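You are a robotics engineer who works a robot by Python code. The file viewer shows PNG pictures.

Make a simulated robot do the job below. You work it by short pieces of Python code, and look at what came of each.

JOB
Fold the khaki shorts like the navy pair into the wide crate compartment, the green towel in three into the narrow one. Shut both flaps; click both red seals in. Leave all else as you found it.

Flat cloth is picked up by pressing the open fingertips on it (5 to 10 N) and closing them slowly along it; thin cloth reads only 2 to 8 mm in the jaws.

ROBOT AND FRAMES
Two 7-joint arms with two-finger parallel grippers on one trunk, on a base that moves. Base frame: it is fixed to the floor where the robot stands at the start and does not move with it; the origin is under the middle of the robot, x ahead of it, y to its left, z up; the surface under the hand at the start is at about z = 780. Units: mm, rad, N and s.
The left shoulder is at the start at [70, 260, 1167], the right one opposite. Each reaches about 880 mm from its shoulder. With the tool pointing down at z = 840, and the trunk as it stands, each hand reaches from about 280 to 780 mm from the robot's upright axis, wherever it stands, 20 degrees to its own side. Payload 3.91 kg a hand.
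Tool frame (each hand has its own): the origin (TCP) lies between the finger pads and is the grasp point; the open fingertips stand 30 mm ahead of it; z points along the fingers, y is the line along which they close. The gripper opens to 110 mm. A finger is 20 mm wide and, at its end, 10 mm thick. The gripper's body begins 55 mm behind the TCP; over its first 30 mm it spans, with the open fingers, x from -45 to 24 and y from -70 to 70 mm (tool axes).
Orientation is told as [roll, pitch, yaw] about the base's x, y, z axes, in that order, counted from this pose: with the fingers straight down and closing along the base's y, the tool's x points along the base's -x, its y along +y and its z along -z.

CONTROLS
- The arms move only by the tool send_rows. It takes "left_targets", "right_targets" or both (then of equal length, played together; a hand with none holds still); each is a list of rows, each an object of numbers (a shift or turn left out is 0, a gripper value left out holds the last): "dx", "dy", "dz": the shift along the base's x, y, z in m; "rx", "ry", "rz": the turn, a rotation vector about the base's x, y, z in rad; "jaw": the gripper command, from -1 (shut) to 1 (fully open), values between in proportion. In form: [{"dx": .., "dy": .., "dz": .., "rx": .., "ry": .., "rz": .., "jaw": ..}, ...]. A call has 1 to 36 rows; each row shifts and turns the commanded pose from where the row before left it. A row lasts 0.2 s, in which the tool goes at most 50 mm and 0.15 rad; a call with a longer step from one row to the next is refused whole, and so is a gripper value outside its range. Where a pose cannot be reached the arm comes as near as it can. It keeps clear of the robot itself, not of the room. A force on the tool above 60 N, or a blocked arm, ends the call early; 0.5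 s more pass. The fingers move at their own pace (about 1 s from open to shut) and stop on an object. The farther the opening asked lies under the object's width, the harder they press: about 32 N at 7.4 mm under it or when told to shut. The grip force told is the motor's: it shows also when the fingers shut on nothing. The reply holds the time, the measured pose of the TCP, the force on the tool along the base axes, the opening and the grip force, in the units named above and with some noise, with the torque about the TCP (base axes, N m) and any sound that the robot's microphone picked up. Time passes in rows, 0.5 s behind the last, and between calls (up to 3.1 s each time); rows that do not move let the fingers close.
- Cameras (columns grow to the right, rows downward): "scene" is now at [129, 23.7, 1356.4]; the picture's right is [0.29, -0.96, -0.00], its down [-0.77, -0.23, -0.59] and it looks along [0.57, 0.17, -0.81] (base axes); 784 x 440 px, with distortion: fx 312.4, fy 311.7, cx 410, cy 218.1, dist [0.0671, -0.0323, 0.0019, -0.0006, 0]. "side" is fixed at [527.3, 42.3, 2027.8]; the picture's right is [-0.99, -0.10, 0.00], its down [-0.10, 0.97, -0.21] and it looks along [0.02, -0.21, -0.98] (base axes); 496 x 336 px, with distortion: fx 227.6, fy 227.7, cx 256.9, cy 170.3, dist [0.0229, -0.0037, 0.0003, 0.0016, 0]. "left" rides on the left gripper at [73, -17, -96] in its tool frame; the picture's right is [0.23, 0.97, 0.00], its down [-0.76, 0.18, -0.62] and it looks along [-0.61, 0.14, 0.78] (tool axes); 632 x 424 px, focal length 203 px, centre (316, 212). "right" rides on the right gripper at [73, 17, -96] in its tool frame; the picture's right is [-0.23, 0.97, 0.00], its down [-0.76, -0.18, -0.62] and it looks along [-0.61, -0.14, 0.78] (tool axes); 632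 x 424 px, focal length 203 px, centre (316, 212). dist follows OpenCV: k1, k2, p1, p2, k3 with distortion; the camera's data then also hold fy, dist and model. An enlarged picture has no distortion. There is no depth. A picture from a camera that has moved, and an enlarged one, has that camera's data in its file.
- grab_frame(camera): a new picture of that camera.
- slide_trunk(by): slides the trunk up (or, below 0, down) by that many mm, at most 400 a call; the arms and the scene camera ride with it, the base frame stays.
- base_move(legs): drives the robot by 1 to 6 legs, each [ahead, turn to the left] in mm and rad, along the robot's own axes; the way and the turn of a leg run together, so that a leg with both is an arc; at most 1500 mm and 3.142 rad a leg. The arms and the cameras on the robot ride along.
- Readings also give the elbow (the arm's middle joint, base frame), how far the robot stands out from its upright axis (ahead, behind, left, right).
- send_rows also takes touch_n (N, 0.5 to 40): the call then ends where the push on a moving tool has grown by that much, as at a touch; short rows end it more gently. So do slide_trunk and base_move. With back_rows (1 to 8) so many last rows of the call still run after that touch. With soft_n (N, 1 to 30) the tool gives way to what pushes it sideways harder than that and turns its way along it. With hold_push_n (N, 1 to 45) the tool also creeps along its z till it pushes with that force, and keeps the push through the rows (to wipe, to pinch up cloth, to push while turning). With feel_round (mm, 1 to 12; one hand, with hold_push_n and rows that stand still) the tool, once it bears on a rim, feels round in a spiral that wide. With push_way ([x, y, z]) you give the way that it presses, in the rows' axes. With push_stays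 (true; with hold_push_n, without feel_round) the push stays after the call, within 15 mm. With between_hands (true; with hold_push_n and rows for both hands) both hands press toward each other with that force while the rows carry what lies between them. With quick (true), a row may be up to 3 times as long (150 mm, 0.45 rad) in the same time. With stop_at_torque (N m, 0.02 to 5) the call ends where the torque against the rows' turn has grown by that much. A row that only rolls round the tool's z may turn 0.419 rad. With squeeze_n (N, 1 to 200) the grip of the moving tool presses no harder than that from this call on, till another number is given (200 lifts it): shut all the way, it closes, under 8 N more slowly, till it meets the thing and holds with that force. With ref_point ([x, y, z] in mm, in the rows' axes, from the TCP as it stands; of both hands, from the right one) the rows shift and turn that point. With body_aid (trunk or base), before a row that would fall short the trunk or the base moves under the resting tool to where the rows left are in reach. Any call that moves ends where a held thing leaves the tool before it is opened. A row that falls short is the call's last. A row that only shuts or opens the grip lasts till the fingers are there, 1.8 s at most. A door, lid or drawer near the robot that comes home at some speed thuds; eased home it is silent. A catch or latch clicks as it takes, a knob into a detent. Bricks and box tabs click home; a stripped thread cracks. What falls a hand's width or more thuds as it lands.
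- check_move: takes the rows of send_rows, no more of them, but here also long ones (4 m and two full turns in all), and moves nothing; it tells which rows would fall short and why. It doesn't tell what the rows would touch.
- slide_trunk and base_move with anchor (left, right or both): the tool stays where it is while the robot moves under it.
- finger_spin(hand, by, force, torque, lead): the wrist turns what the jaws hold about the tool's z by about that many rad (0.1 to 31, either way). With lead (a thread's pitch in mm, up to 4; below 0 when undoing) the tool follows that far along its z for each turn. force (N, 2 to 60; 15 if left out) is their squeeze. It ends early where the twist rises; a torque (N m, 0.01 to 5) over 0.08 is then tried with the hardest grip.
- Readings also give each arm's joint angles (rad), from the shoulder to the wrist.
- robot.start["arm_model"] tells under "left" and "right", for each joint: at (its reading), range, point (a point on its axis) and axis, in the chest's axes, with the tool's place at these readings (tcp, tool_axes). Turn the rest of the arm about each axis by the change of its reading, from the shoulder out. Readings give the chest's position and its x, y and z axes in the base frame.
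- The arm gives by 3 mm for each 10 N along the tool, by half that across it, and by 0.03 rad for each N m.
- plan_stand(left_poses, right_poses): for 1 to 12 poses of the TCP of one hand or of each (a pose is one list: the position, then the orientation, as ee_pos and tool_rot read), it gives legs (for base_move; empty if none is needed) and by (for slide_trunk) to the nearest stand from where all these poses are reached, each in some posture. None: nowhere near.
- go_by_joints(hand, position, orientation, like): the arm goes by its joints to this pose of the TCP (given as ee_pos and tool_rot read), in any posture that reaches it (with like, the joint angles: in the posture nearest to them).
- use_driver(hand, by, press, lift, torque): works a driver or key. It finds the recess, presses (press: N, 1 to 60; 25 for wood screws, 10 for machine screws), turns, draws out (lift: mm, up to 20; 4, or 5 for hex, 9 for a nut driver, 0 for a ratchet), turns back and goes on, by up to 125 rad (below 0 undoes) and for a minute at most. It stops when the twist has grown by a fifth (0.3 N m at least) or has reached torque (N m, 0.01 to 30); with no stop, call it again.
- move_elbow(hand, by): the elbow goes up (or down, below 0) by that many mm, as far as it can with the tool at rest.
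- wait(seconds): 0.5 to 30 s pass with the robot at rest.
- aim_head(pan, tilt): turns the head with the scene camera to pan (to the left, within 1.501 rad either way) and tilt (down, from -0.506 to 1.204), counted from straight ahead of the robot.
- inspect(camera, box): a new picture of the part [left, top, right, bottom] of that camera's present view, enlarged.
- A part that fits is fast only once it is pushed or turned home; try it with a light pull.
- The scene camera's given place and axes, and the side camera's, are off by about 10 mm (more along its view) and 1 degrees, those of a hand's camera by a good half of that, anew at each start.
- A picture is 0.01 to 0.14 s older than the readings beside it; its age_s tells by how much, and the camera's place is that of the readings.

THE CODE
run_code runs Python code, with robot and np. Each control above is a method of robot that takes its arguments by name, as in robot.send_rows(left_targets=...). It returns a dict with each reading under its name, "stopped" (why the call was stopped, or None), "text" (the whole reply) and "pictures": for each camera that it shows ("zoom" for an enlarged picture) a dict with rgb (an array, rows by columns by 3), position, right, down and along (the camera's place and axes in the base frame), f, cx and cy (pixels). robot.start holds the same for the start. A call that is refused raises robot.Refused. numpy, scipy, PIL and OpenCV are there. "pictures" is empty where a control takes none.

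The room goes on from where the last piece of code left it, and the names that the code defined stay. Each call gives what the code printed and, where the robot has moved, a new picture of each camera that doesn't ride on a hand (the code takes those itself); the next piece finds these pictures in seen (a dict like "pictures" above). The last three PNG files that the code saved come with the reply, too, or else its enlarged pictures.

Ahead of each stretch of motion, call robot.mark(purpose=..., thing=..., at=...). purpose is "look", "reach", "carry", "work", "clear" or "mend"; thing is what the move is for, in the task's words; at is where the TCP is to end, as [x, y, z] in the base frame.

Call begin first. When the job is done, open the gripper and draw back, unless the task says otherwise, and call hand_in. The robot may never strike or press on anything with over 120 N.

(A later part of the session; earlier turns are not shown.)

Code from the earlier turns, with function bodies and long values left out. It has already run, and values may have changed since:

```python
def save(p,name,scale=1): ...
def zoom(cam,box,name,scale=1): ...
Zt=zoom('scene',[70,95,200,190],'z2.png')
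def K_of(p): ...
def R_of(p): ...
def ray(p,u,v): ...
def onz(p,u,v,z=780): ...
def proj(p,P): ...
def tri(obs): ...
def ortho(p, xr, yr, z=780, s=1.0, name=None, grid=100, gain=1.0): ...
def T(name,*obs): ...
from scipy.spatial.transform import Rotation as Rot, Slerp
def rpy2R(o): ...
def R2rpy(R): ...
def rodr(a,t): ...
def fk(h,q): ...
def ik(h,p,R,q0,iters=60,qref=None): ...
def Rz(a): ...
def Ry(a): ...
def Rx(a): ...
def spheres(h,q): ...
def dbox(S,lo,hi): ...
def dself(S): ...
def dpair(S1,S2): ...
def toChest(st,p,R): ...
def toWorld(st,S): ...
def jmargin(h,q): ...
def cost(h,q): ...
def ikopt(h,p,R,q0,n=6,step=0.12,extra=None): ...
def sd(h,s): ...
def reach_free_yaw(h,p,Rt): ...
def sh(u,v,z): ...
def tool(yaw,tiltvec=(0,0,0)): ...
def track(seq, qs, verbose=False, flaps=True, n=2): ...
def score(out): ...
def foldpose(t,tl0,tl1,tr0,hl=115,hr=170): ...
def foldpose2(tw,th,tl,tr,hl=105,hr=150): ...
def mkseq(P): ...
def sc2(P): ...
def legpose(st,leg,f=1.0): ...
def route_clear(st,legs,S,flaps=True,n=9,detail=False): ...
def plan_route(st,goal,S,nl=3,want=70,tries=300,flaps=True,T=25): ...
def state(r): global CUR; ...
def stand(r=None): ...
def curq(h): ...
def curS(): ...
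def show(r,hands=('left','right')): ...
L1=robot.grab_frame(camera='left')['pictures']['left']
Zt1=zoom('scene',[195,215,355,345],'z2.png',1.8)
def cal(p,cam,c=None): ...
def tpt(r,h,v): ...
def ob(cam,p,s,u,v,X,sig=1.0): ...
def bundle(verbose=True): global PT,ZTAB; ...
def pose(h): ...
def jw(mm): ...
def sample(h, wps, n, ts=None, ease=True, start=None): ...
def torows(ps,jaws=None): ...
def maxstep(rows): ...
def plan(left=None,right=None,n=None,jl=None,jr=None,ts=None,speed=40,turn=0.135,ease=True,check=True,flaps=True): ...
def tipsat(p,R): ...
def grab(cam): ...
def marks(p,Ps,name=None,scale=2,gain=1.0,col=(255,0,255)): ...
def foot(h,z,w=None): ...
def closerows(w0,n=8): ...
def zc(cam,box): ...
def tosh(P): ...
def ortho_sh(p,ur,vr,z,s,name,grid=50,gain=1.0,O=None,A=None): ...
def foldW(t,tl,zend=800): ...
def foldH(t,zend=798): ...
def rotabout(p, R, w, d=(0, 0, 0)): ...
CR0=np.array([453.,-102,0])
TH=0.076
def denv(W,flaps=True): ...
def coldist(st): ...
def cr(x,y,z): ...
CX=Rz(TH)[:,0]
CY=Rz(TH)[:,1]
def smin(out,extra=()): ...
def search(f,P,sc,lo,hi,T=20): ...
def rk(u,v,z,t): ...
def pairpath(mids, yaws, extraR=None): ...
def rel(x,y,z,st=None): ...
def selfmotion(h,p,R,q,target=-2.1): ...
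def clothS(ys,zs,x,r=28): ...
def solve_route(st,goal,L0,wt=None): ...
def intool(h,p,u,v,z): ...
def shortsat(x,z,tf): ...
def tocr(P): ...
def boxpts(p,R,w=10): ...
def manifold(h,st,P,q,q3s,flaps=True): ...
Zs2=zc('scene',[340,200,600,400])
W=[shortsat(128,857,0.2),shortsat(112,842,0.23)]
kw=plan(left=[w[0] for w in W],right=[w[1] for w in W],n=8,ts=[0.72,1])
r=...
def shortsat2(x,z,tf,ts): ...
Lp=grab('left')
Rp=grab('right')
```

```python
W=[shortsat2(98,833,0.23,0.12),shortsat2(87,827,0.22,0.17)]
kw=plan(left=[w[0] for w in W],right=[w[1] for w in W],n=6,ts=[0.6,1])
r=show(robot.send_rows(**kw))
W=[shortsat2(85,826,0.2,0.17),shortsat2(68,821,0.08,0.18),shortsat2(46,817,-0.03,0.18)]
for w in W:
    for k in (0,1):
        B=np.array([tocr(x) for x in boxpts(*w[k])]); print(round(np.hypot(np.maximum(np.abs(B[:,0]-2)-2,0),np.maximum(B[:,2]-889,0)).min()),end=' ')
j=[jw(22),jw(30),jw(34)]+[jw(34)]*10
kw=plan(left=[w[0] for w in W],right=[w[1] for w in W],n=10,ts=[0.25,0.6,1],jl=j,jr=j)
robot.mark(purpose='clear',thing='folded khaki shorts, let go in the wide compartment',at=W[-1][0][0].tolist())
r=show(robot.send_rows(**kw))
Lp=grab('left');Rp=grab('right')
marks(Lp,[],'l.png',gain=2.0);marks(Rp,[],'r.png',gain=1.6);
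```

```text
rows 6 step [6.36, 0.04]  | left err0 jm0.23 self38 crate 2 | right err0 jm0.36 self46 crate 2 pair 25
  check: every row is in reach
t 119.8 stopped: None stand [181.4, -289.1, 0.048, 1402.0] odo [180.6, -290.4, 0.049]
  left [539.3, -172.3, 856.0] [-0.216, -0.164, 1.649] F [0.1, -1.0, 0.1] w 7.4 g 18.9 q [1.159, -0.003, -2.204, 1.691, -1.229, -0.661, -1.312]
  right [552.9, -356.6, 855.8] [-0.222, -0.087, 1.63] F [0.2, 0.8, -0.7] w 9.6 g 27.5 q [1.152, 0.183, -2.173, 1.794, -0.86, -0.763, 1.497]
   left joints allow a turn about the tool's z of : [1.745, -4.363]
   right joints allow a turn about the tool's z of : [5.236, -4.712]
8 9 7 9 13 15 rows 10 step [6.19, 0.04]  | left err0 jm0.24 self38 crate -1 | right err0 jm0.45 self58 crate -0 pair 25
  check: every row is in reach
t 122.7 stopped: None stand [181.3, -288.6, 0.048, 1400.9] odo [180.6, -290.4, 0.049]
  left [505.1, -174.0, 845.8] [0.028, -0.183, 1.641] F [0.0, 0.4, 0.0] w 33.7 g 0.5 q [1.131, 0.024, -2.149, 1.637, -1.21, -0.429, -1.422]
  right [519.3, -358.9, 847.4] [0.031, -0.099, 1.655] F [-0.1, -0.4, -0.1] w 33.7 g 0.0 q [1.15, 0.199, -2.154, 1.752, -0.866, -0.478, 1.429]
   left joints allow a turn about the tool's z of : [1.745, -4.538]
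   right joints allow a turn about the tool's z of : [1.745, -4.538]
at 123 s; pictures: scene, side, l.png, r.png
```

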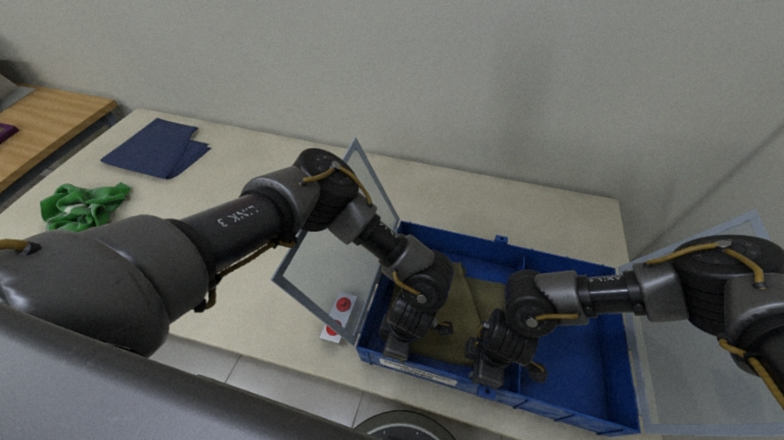

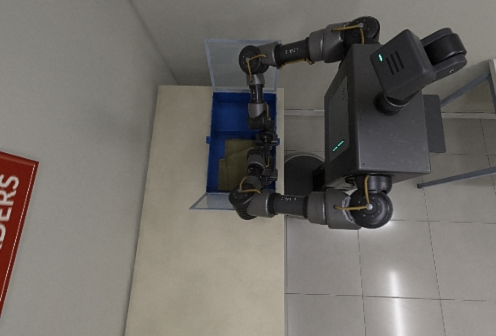

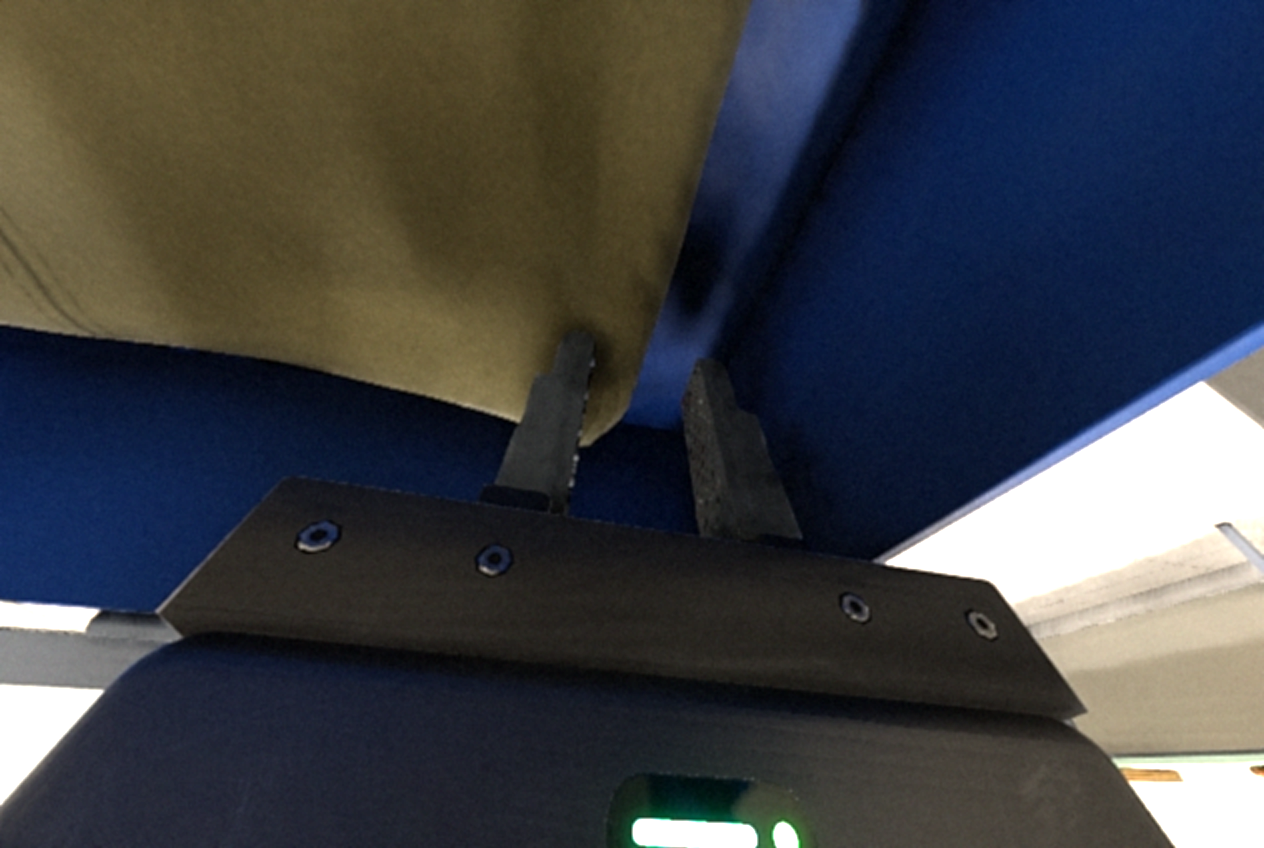

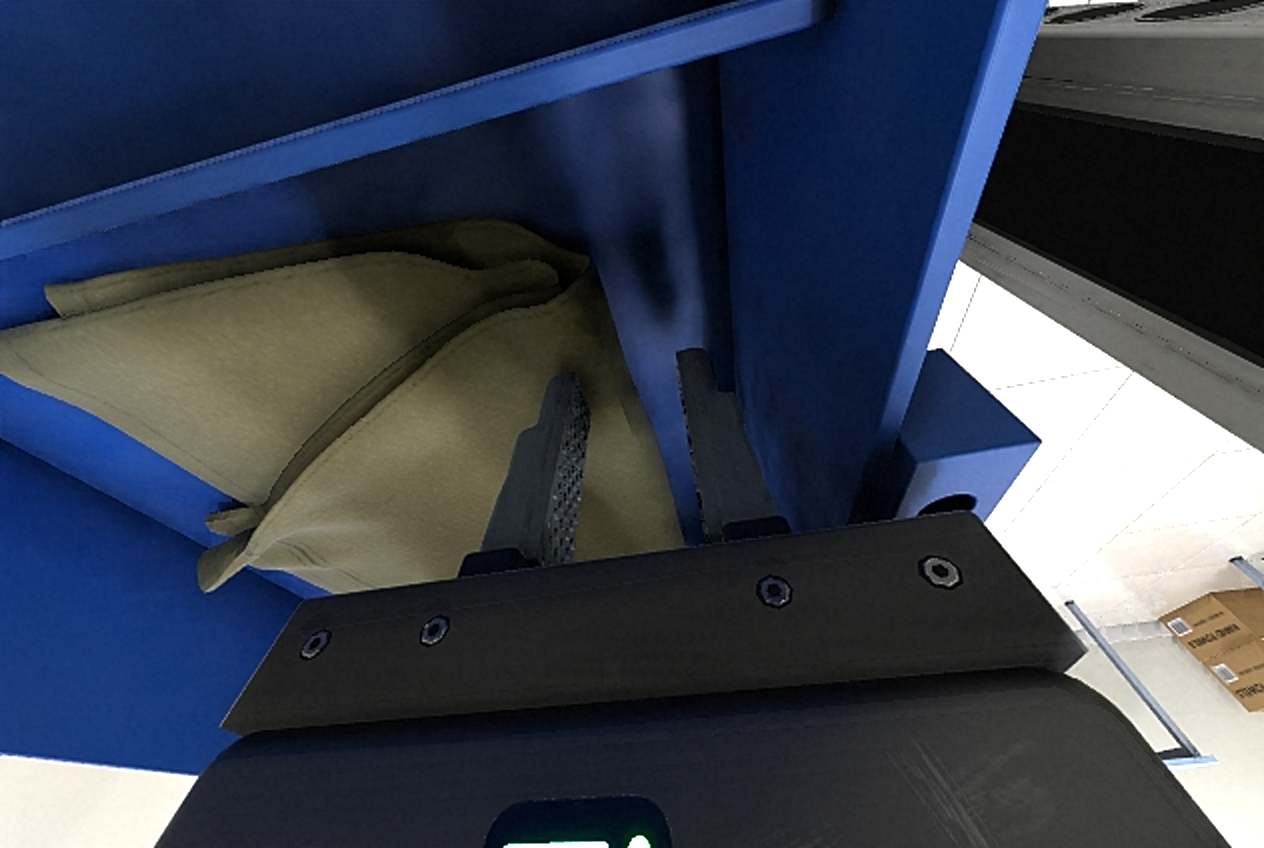

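```python
pl,Rl=pose('left');pr,Rr=pose('right')
a=[(pl+[0,0,60],Rl),tipsat(cr(30,-85,985),tool(TH+np.pi/2))]
b=[(pr+[0,0,60],Rr),tipsat(cr(70,-290,960),tool(TH+np.pi/2))]
kw=plan(left=a,right=b,ts=[0.4,1],speed=35)
robot.mark(purpose='clear',thing='folded khaki shorts',at=a[-1][0].tolist())
r=show(robot.send_rows(**kw))
Lp=grab('left');Rp=grab('right')
marks(Rp,[],'r.png',gain=1.6);
Zd=zc('side',[195,120,290,205]); ortho_sh(Zd,(-20,370),(-370,20),792,2.4,'o1.png',gain=1.6,O=CR0[:2],A=TH)
Zs2=zc('scene',[340,200,600,400]);marks(Zs2,[],'z1.png',gain=1.6);
```

```text
rows 7 step [32.04, 0.06]  | left err0 jm0.26 self40 crate 11 | right err0 jm0.37 self60 crate 14 pair 26
  check: every row is in reach
t 125.2 stopped: None stand [181.2, -288.7, 0.048, 1401.0] odo [180.6, -290.4, 0.049]
  left [489.6, -184.6, 1014.8] [0.0, -0.004, 1.651] F [-0.5, 0.3, 0.3] w 33.7 g 0.1 q [1.513, 0.073, -2.054, 2.246, -1.216, -0.342, -0.986]
  right [545.0, -385.4, 989.8] [0.0, -0.003, 1.646] F [-0.3, -0.2, -0.3] w 33.7 g 0.1 q [1.466, 0.216, -2.053, 2.103, -1.173, -0.339, 1.815]
   left joints allow a turn about the tool's z of : [1.92, -4.014]
   right joints allow a turn about the tool's z of : [1.222, -4.887]
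at 125 s; pictures: scene, side, r.png, o1.png, z1.png
```

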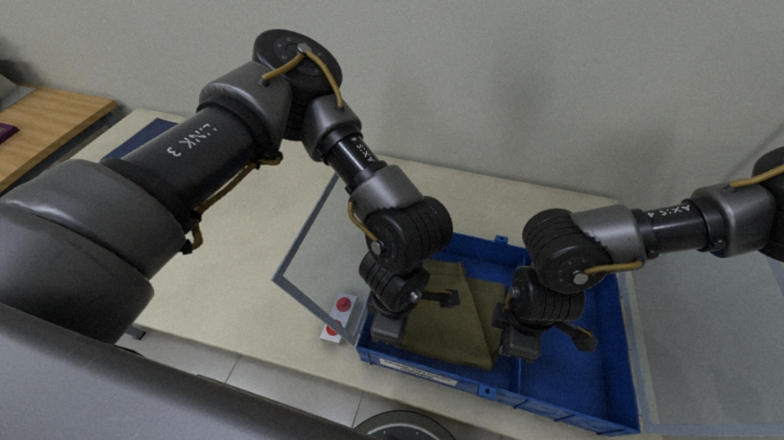

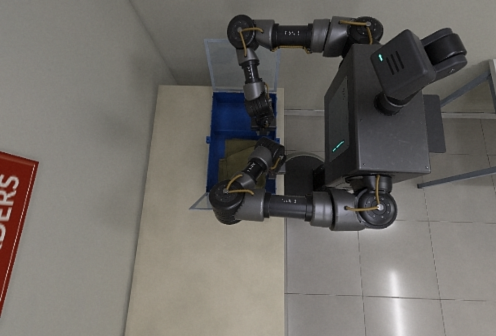

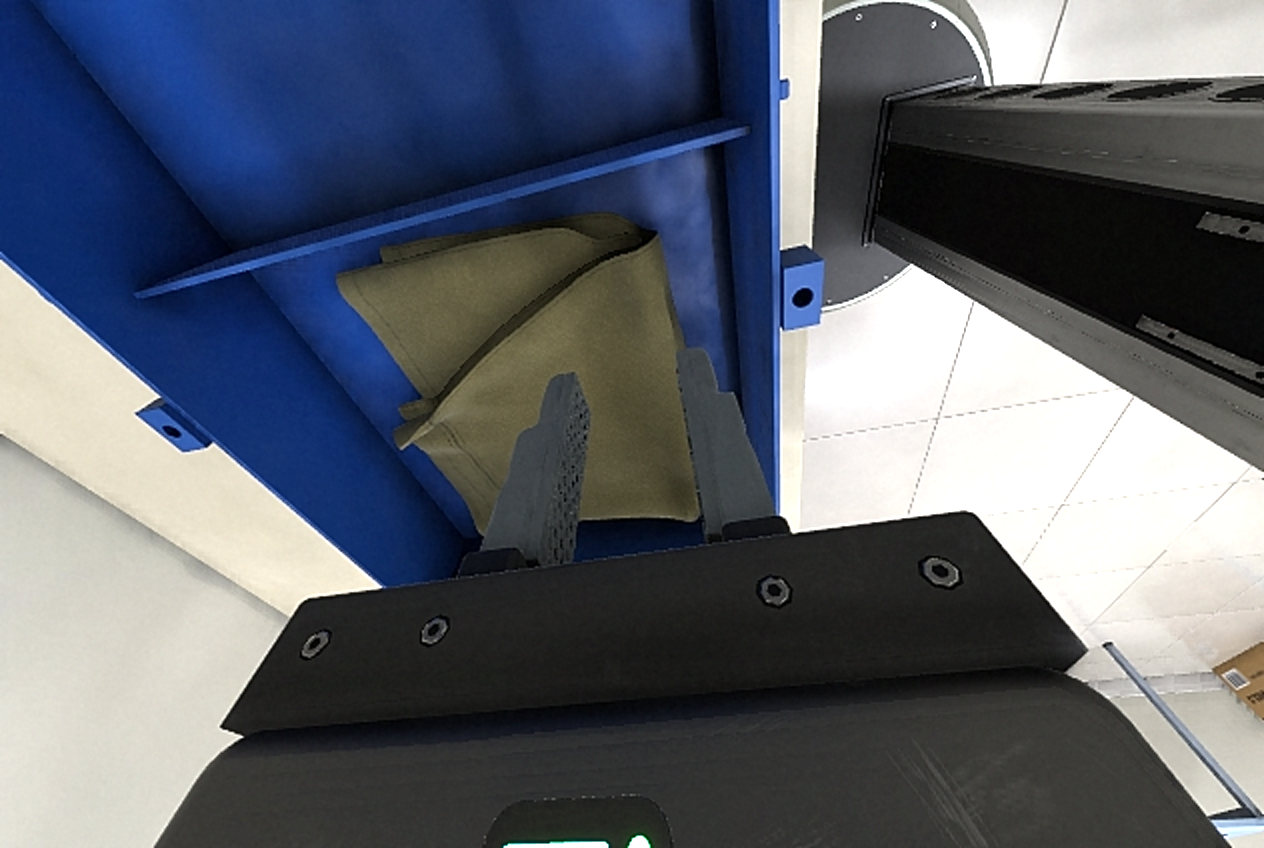

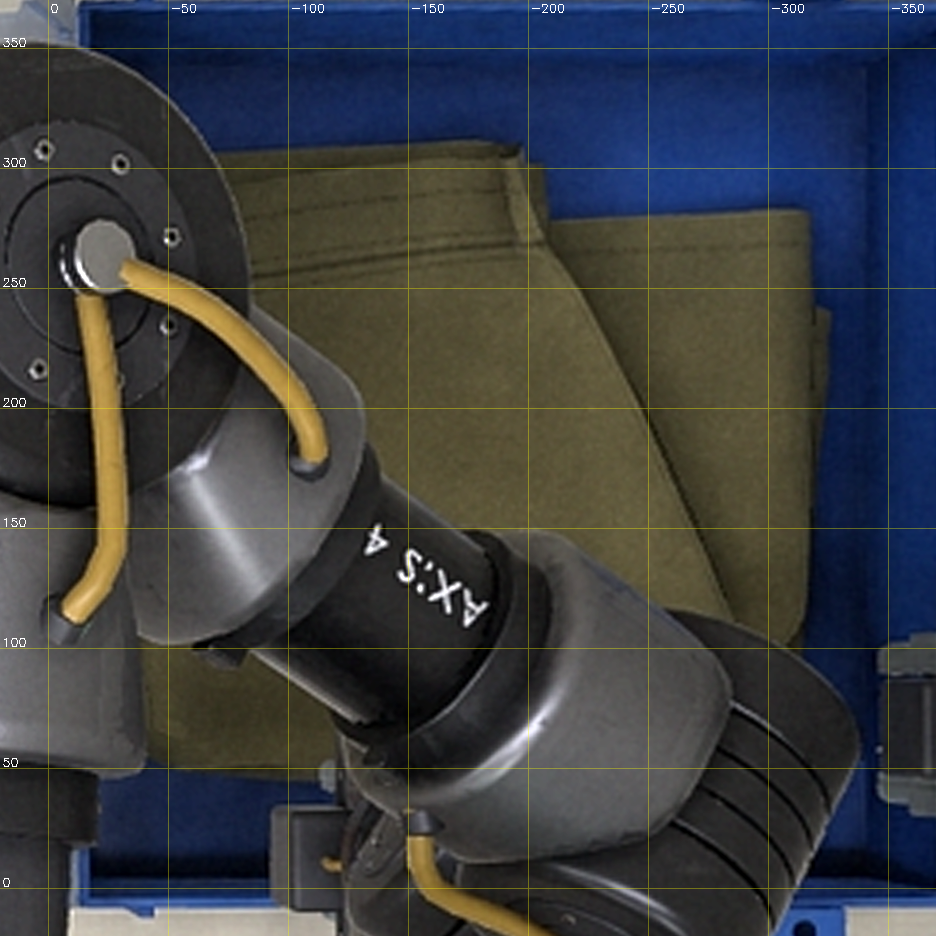

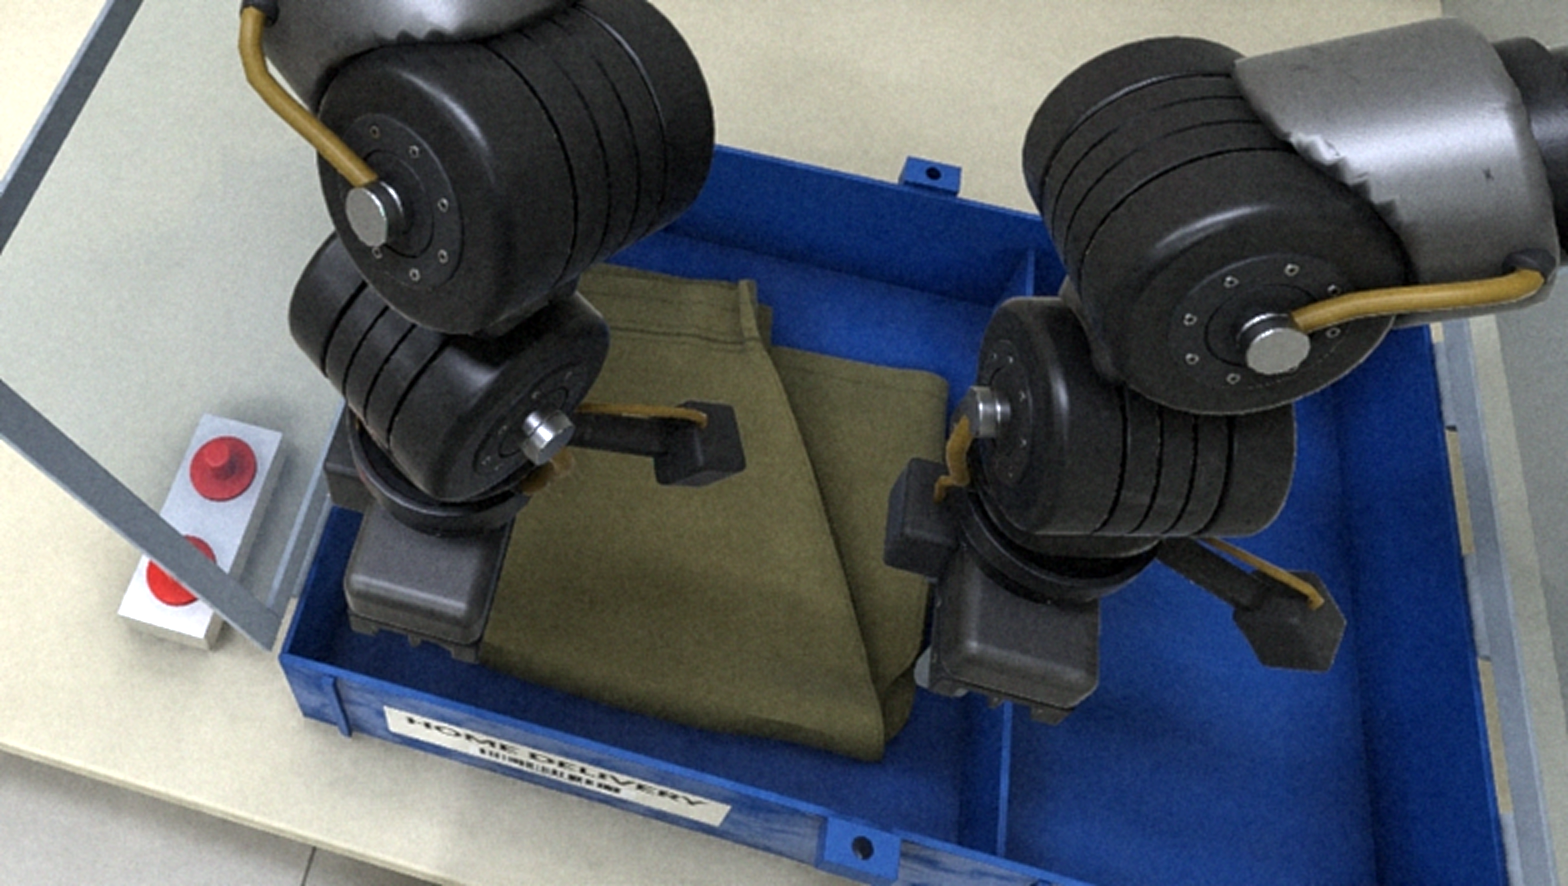

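```python
ZtA=cal(Zt,'scene');ZtB=cal(Zt1,'scene')
ZtC=zc('scene',[30,170,140,250]);marks(ZtC,[],'z1.png',gain=1.3)
for nm,a,b in (('A',(571,96),(778,72)),('C',(164,165),(310,455)),('B',(376,390),(962,728)),('F',(613,133),(990,125)),('D',(500,172),(985,260))):
    X,res=tri([(ZtA,a[0],a[1]),(ZtB,b[0]/1.8,b[1]/1.8)]);print(nm,X,np.round(res,1))
marks(ZtA,[],'z2.png',scale=2,gain=1.4)
ortho(ZtB,(420,760),(760,1130),805,2.6,'o1.png',50,gain=1.4);
```

```text
A [707.2 889.5 784.2] [0.3 0.3]
C [547.  987.3 828.3] [1.4 1.4]
B [467.  805.6 785.9] [0.4 0.4]
F [661.8 806.8 806.8] [0.2 0.2]
D [588.4 797.2 837.5] [2. 2.]
at 125 s; pictures: z1.png, z2.png, o1.png
```

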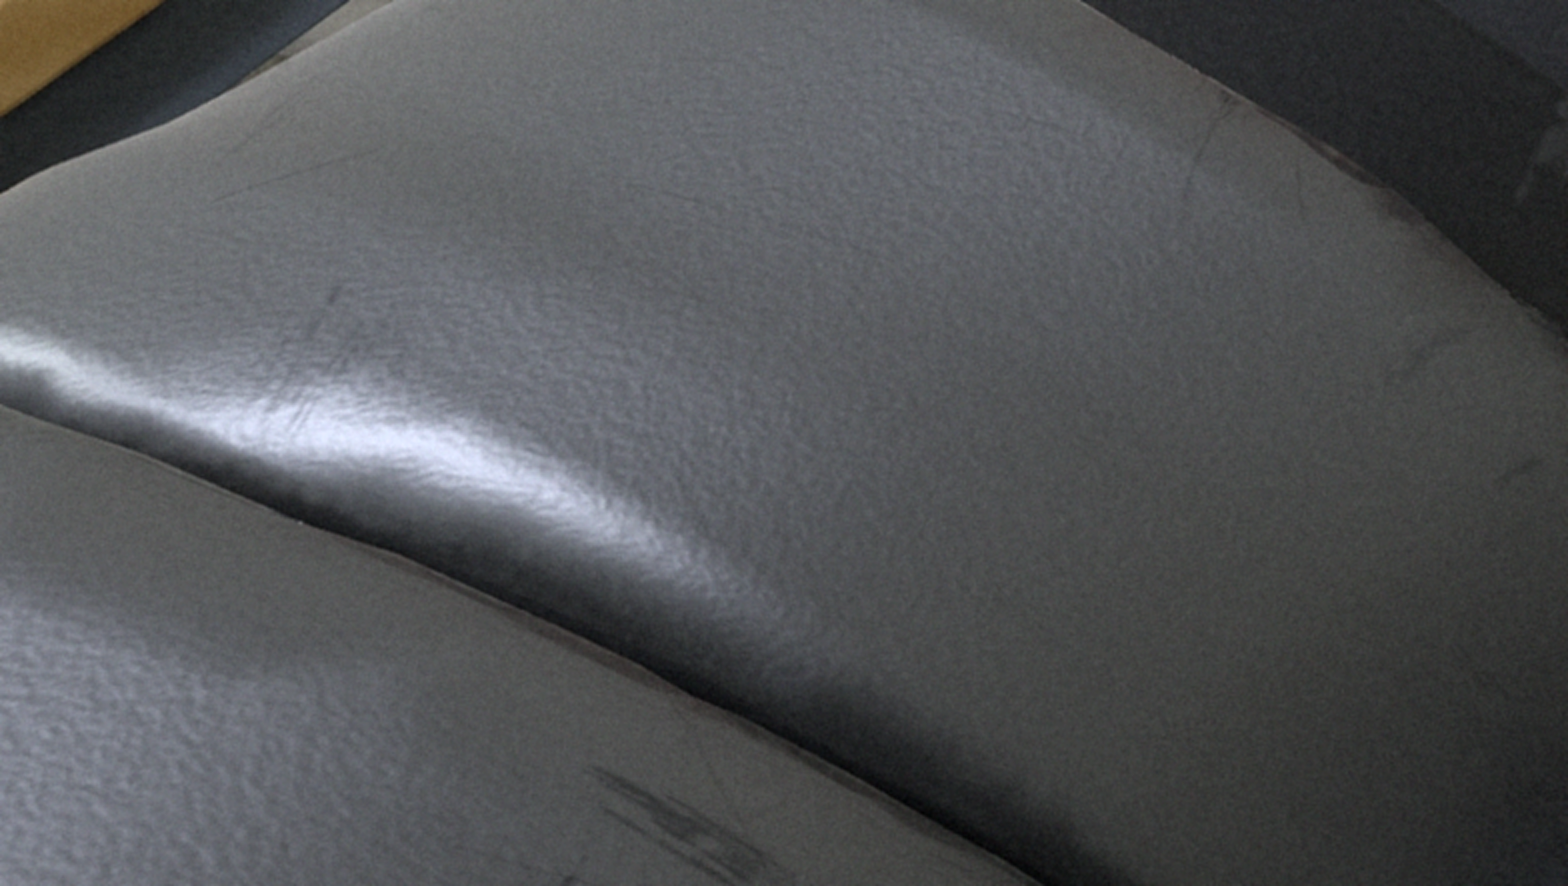

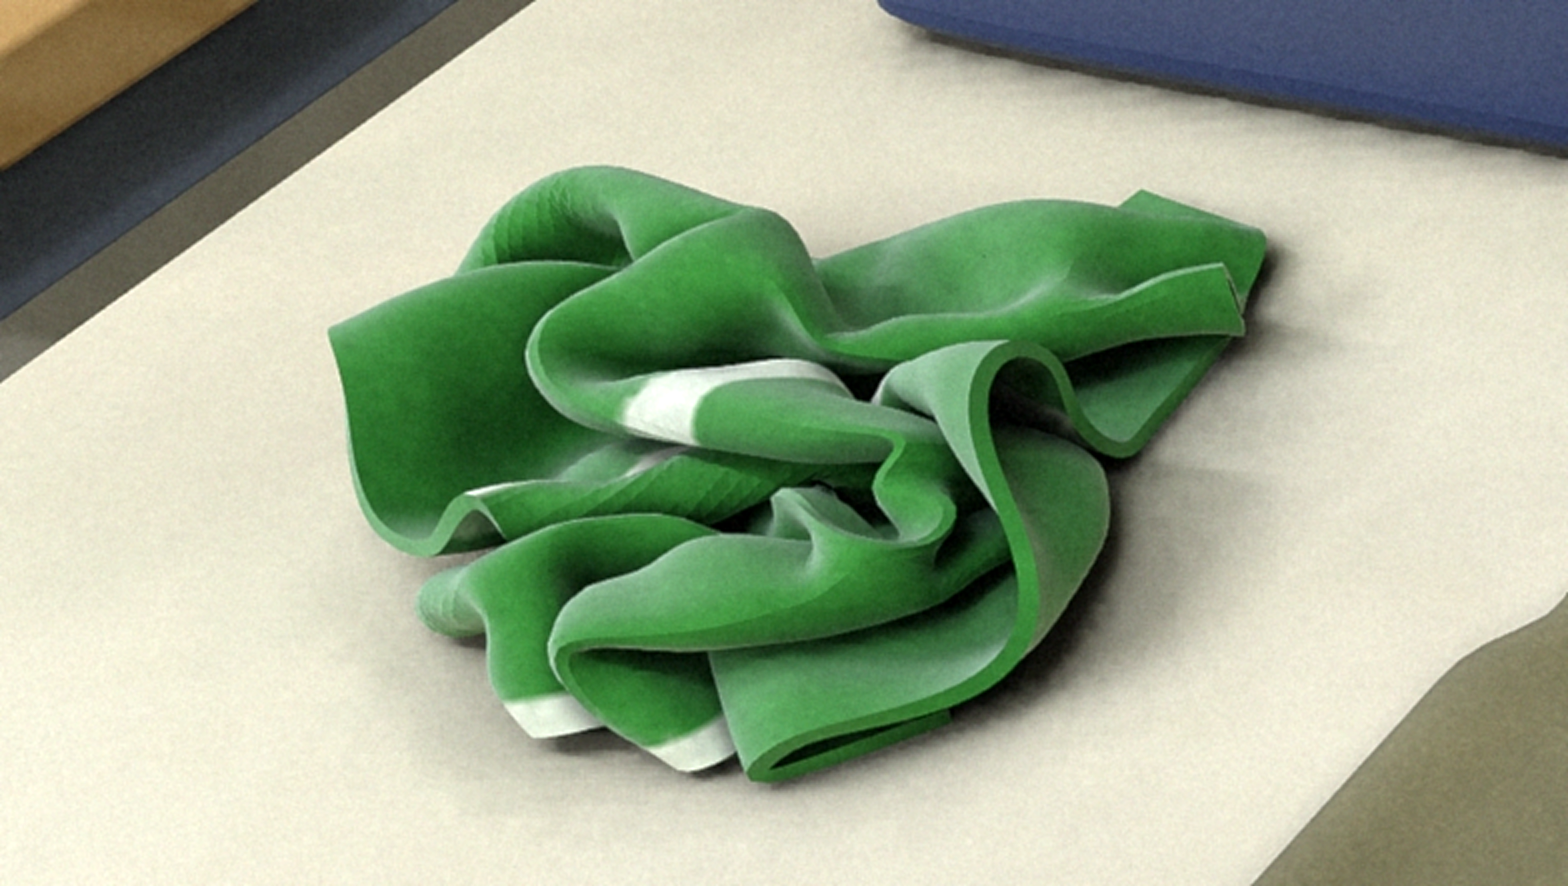

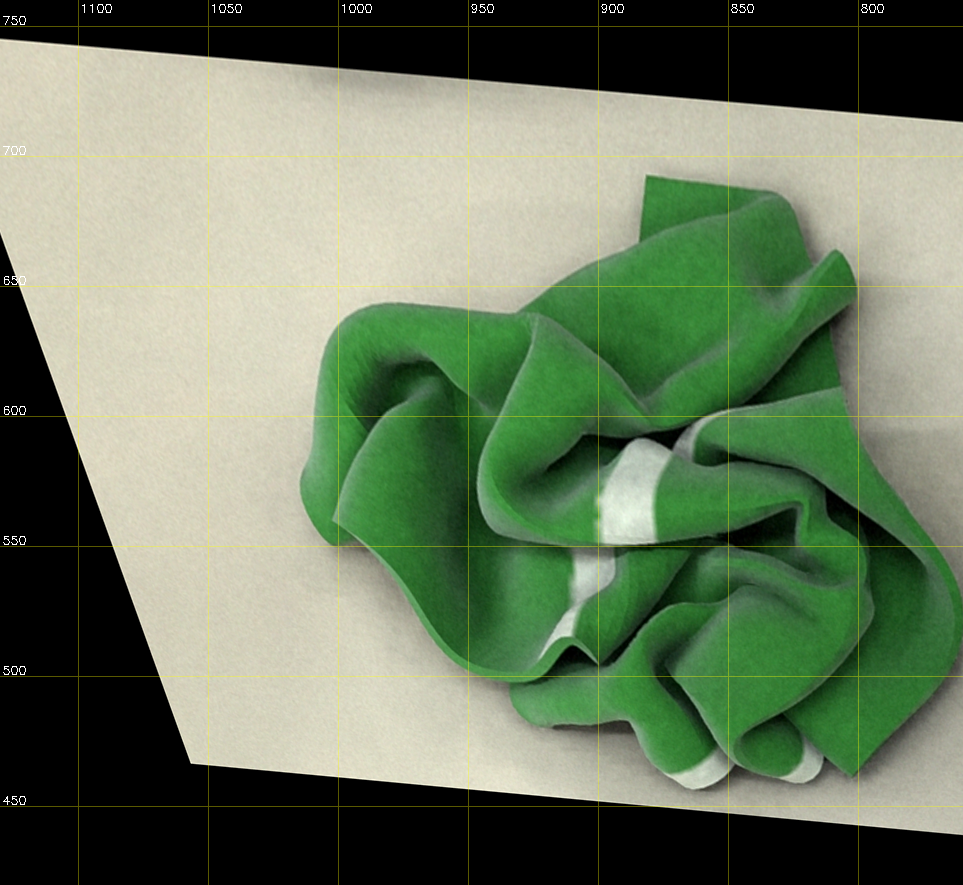

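```python
goal=(150,810,0.22)
Sx=curS()
legs=plan_route(stand(),goal,Sx,tries=600,T=15,want=55)
print([(round(d[0]),d[1]) for d in route_clear(stand(),legs,Sx,detail=True)])
```

```text
2249 42 [[-335.32, 0.93], [985.62, 0.99], [405.52, -1.75]]
2263 42 [[-303.5, 0.75], [1019.52, 1.3], [353.39, -1.88]]
2270 42 [[-367.95, 1.01], [962.14, 0.86], [457.11, -1.7]]
2294 42 [[-288.98, -1.82], [-1001.81, 0.39], [177.12, 1.59]]
[(63, 'lflap'), (44, 'lflap'), (77, 'lflap'), (99, 'crate'), (132, 'crate'), (154, 'lflap'), (189, 'lflap'), (234, 'lflap'), (144, 'lflap'), (125, 'lflap'), (189, 'lflap'), (224, 'lflap'), (207, 'col'), (186, 'col'), (173, 'col'), (178, 'col'), (239, 'col'), (274, 'col'), (274, 'table'), (227, 'legs'), (145, 'wood'), (83, 'wood'), (81, 'legs'), (42, 'legs')]
at 125 s; pictures: none, as the robot has not moved
```

```python
robot.mark(purpose='reach',thing='green towel, its two free corners',at=[690,870,815])
r=show(robot.base_move(legs=legs.tolist()))
Lp=grab('left');Rp=grab('right')
marks(Lp,[],'l.png',gain=1.5);marks(Rp,[],'r.png',gain=1.3);
```

```text
t 137.4 stopped: None stand [148.4, 798.4, 0.223, 1401.0] odo [145.4, 797.2, 0.223]
  left [434.1, 954.6, 1014.8] [0.002, -0.003, 1.826] F [-0.7, 0.1, 0.0] w 33.7 g 0.1 q [1.511, 0.075, -2.053, 2.244, -1.216, -0.34, -0.99]
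  right [523.4, 766.4, 989.0] [0.002, -0.003, 1.813] F [-0.4, -0.2, -0.1] w 33.7 g 0.1 q [1.463, 0.216, -2.051, 2.101, -1.176, -0.34, 1.822]
   cut short : leg 2, 3
at 137 s; pictures: scene, side, l.png, r.png
```

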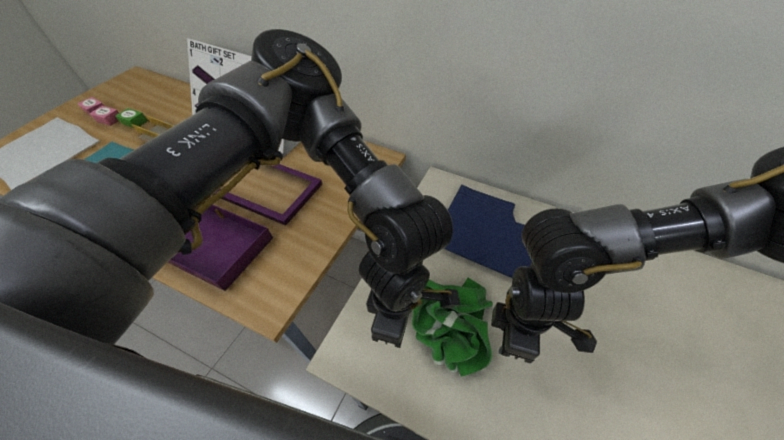

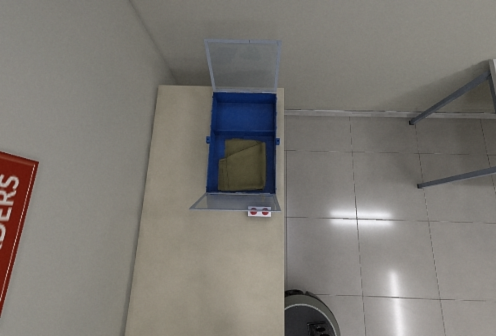

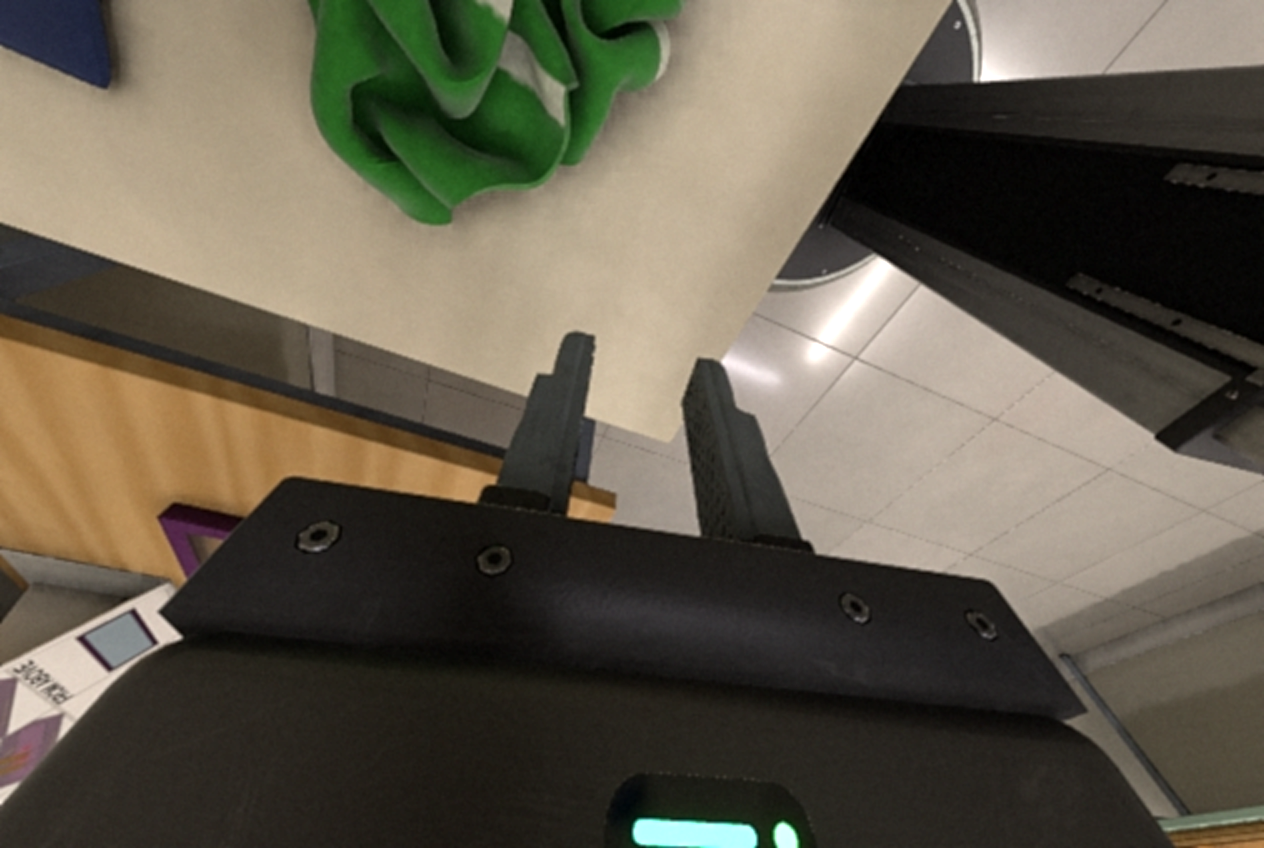

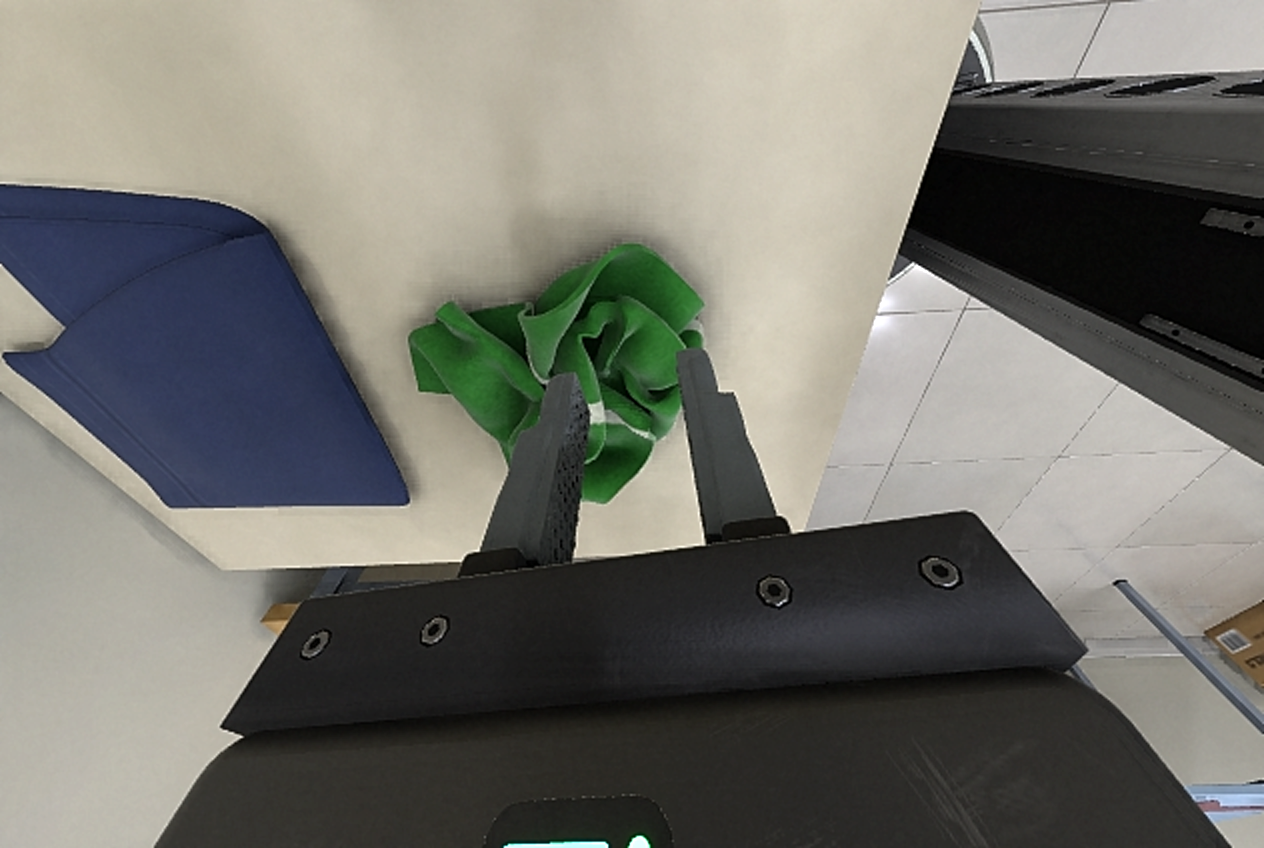

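```python
ZL=zc('left',[140,0,360,130]);marks(ZL,[],'z1.png',gain=1.8)
ZR=zc('right',[190,110,370,260]);marks(ZR,[],'z2.png',gain=1.6)
Zd=zc('side',[195,120,290,205]); ortho_sh(Zd,(-20,370),(-370,20),792,2.4,'o1.png',gain=1.6,O=CR0[:2],A=TH);
```

```text
at 137 s; pictures: z1.png, z2.png, o1.png
```

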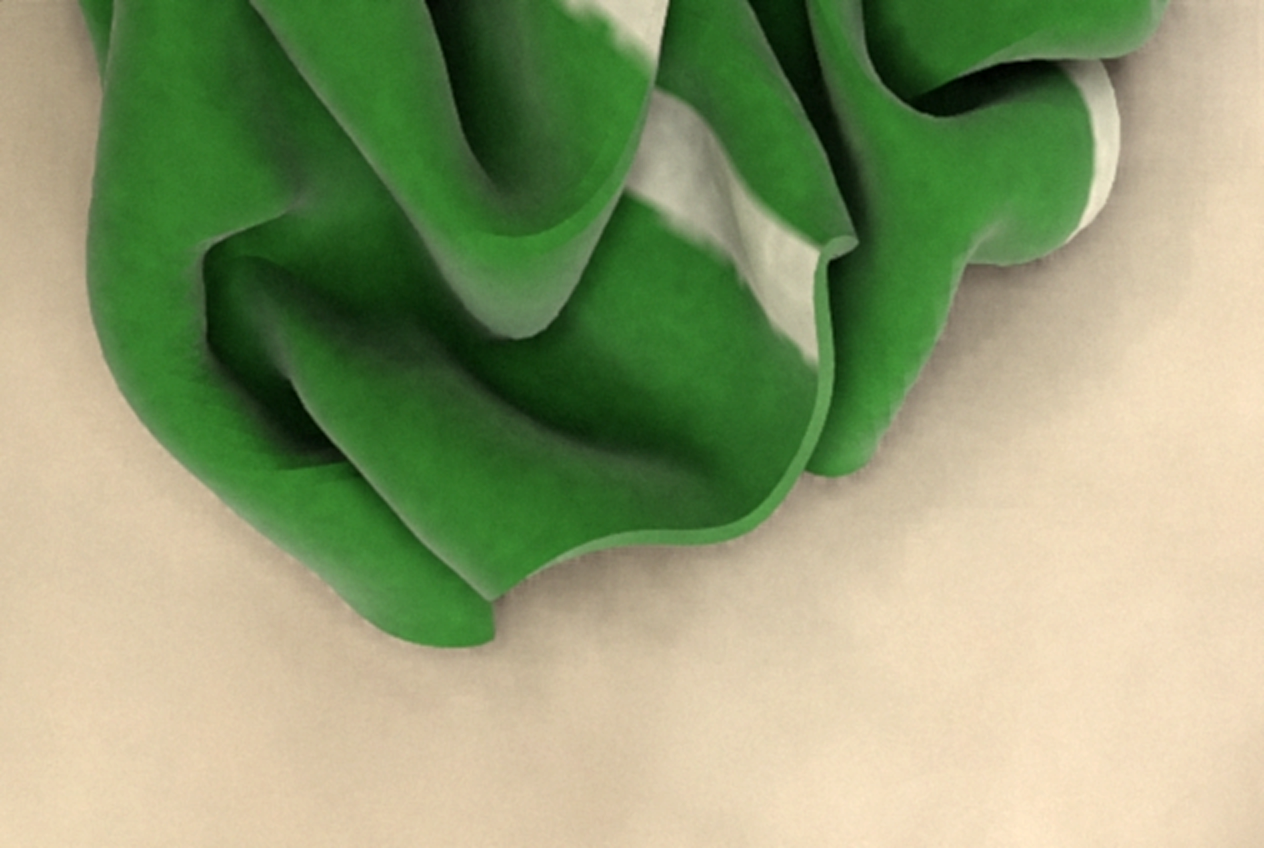

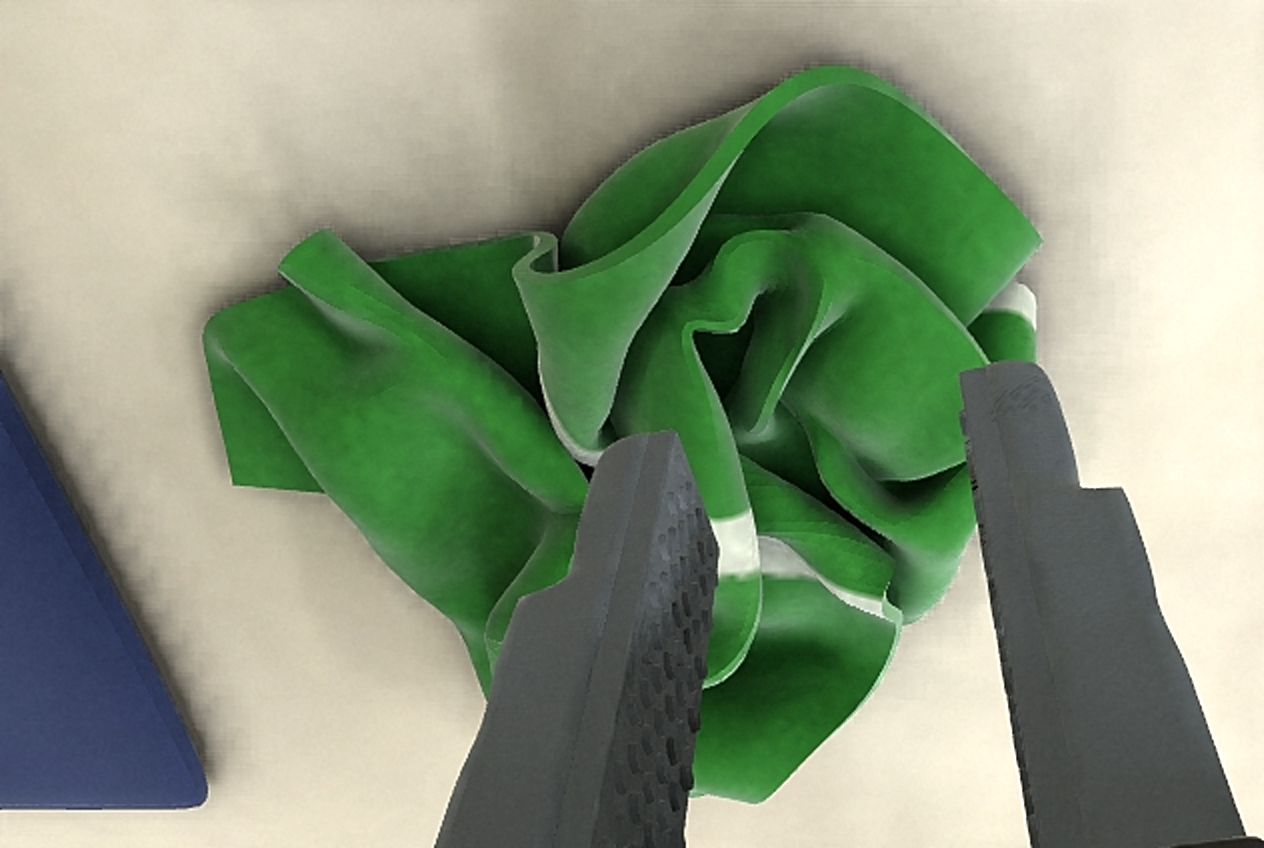

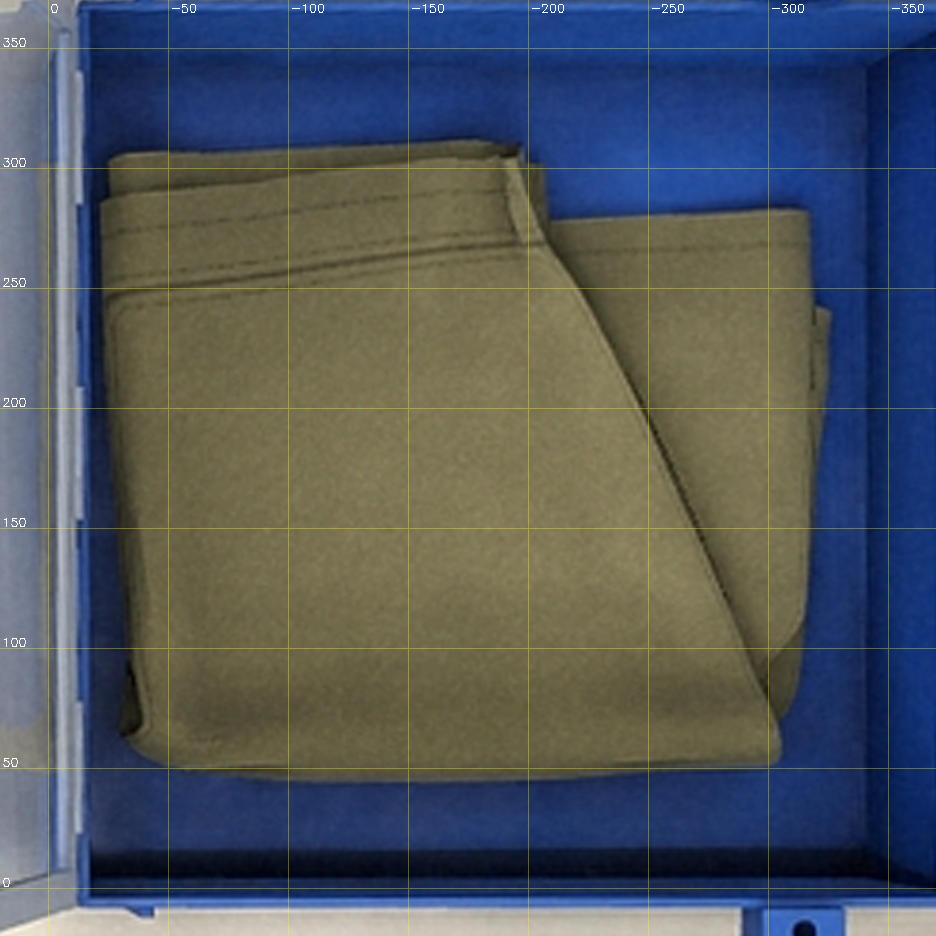

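```python
X,res=tri([(ZtA,571,96),(ZtB,778/1.8,72/1.8),(ZR,234/2,485/2),(cal(L1,'left'),710/2,108/2)]);print('A',X,res); TA=X
for nm,a,b in (('fold1',(1266,238),(207,325)),('Ftop',(1225,266),(280,270)),('Fbot',(1243,333),(328,230)),('low',(1130,455),(540,236)),('D',(1010,345),(520,272)),('e1',(1030,620),(770,95)),('B',(765,778),(1042,240))):
    X,res=tri([(ZtA,a[0]/2,a[1]/2),(ZR,b[0]/2,b[1]/2)]);print(nm,X,np.round(res,1))
ortho(cal(L1,'left'),(620,790),(780,950),784,5,'o1.png',20,gain=1.8)
print(cal(L1,'left')['position'])
for yaw in (np.pi,np.pi*0.75,np.pi/2,np.pi*1.25):
    q,e,ea=ikopt('right',*toChest(stand(),*tipsat([688,875,784],tool(yaw))),curq('right'),n=10); print(round(yaw,2),np.round(q,2).tolist(),round(e))
for z in (-50,0,50,100):
  for x in (400,500):
    q,e,ea=ikopt('right',np.array([x,-80.,z]),tool(np.pi),np.array([2.3,0.2,-2,1.8,-1.1,0.7,0]),n=10); print(x,z,np.round(q,2).tolist(),round(e),round(dself(spheres('right',q))))
```

```text
A [707.6 890.1 783.9] [np.float64(0.3642442866716292), np.float64(0.5094896517009853), np.float64(1.514385811570103), np.float64(1.1394159863019486)]
fold1 [698.1 837.1 784.3] [0.4 0.4]
Ftop [663.6 811.4 803.7] [0.8 0.8]
Fbot [655.  807.6 787.8] [0.1 0.1]
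low [603.  809.8 781.8] [1.8 1.8]
D [592.  798.9 833.2] [2.1 2.1]
e1 [536.  772.6 790.5] [3.2 3.2]
B [468.4 807.4 784. ] [1.6 1.6]
[ 698.5  851.8 1053.6]
3.14 [1.09, -0.21, -2.17, 0.53, -0.92, 0.13, -0.42] 0
2.36 [1.09, -0.21, -2.16, 0.53, -0.92, 0.13, 0.36] 0
1.57 [1.09, -0.21, -2.18, 0.54, -0.91, 0.14, 1.17] 0
3.93 [1.09, -0.21, -2.17, 0.53, -0.92, 0.13, -1.2] 0
400 -50 [2.43, 0.22, -1.91, 2.07, -1.03, 0.66, 0.32] 0 47
500 -50 [2.34, 0.14, -2.04, 1.69, -1.14, 0.71, -0.04] 0 41
400 0 [2.52, 0.22, -1.9, 1.99, -1.07, 0.8, 0.25] 0 47
500 0 [2.46, 0.1, -2.12, 1.61, -1.1, 0.87, -0.1] 0 34
400 50 [2.61, 0.21, -1.91, 1.87, -1.13, 0.94, 0.14] 0 44
500 50 [2.55, 0.05, -2.17, 1.49, -1.16, 1.01, -0.22] 0 28
400 100 [2.75, 0.15, -2.03, 1.75, -1.11, 1.1, 0.01] 0 40
500 100 [2.65, -0.04, -2.32, 1.36, -1.12, 1.21, -0.33] 0 18
at 137 s; pictures: o1.png
```

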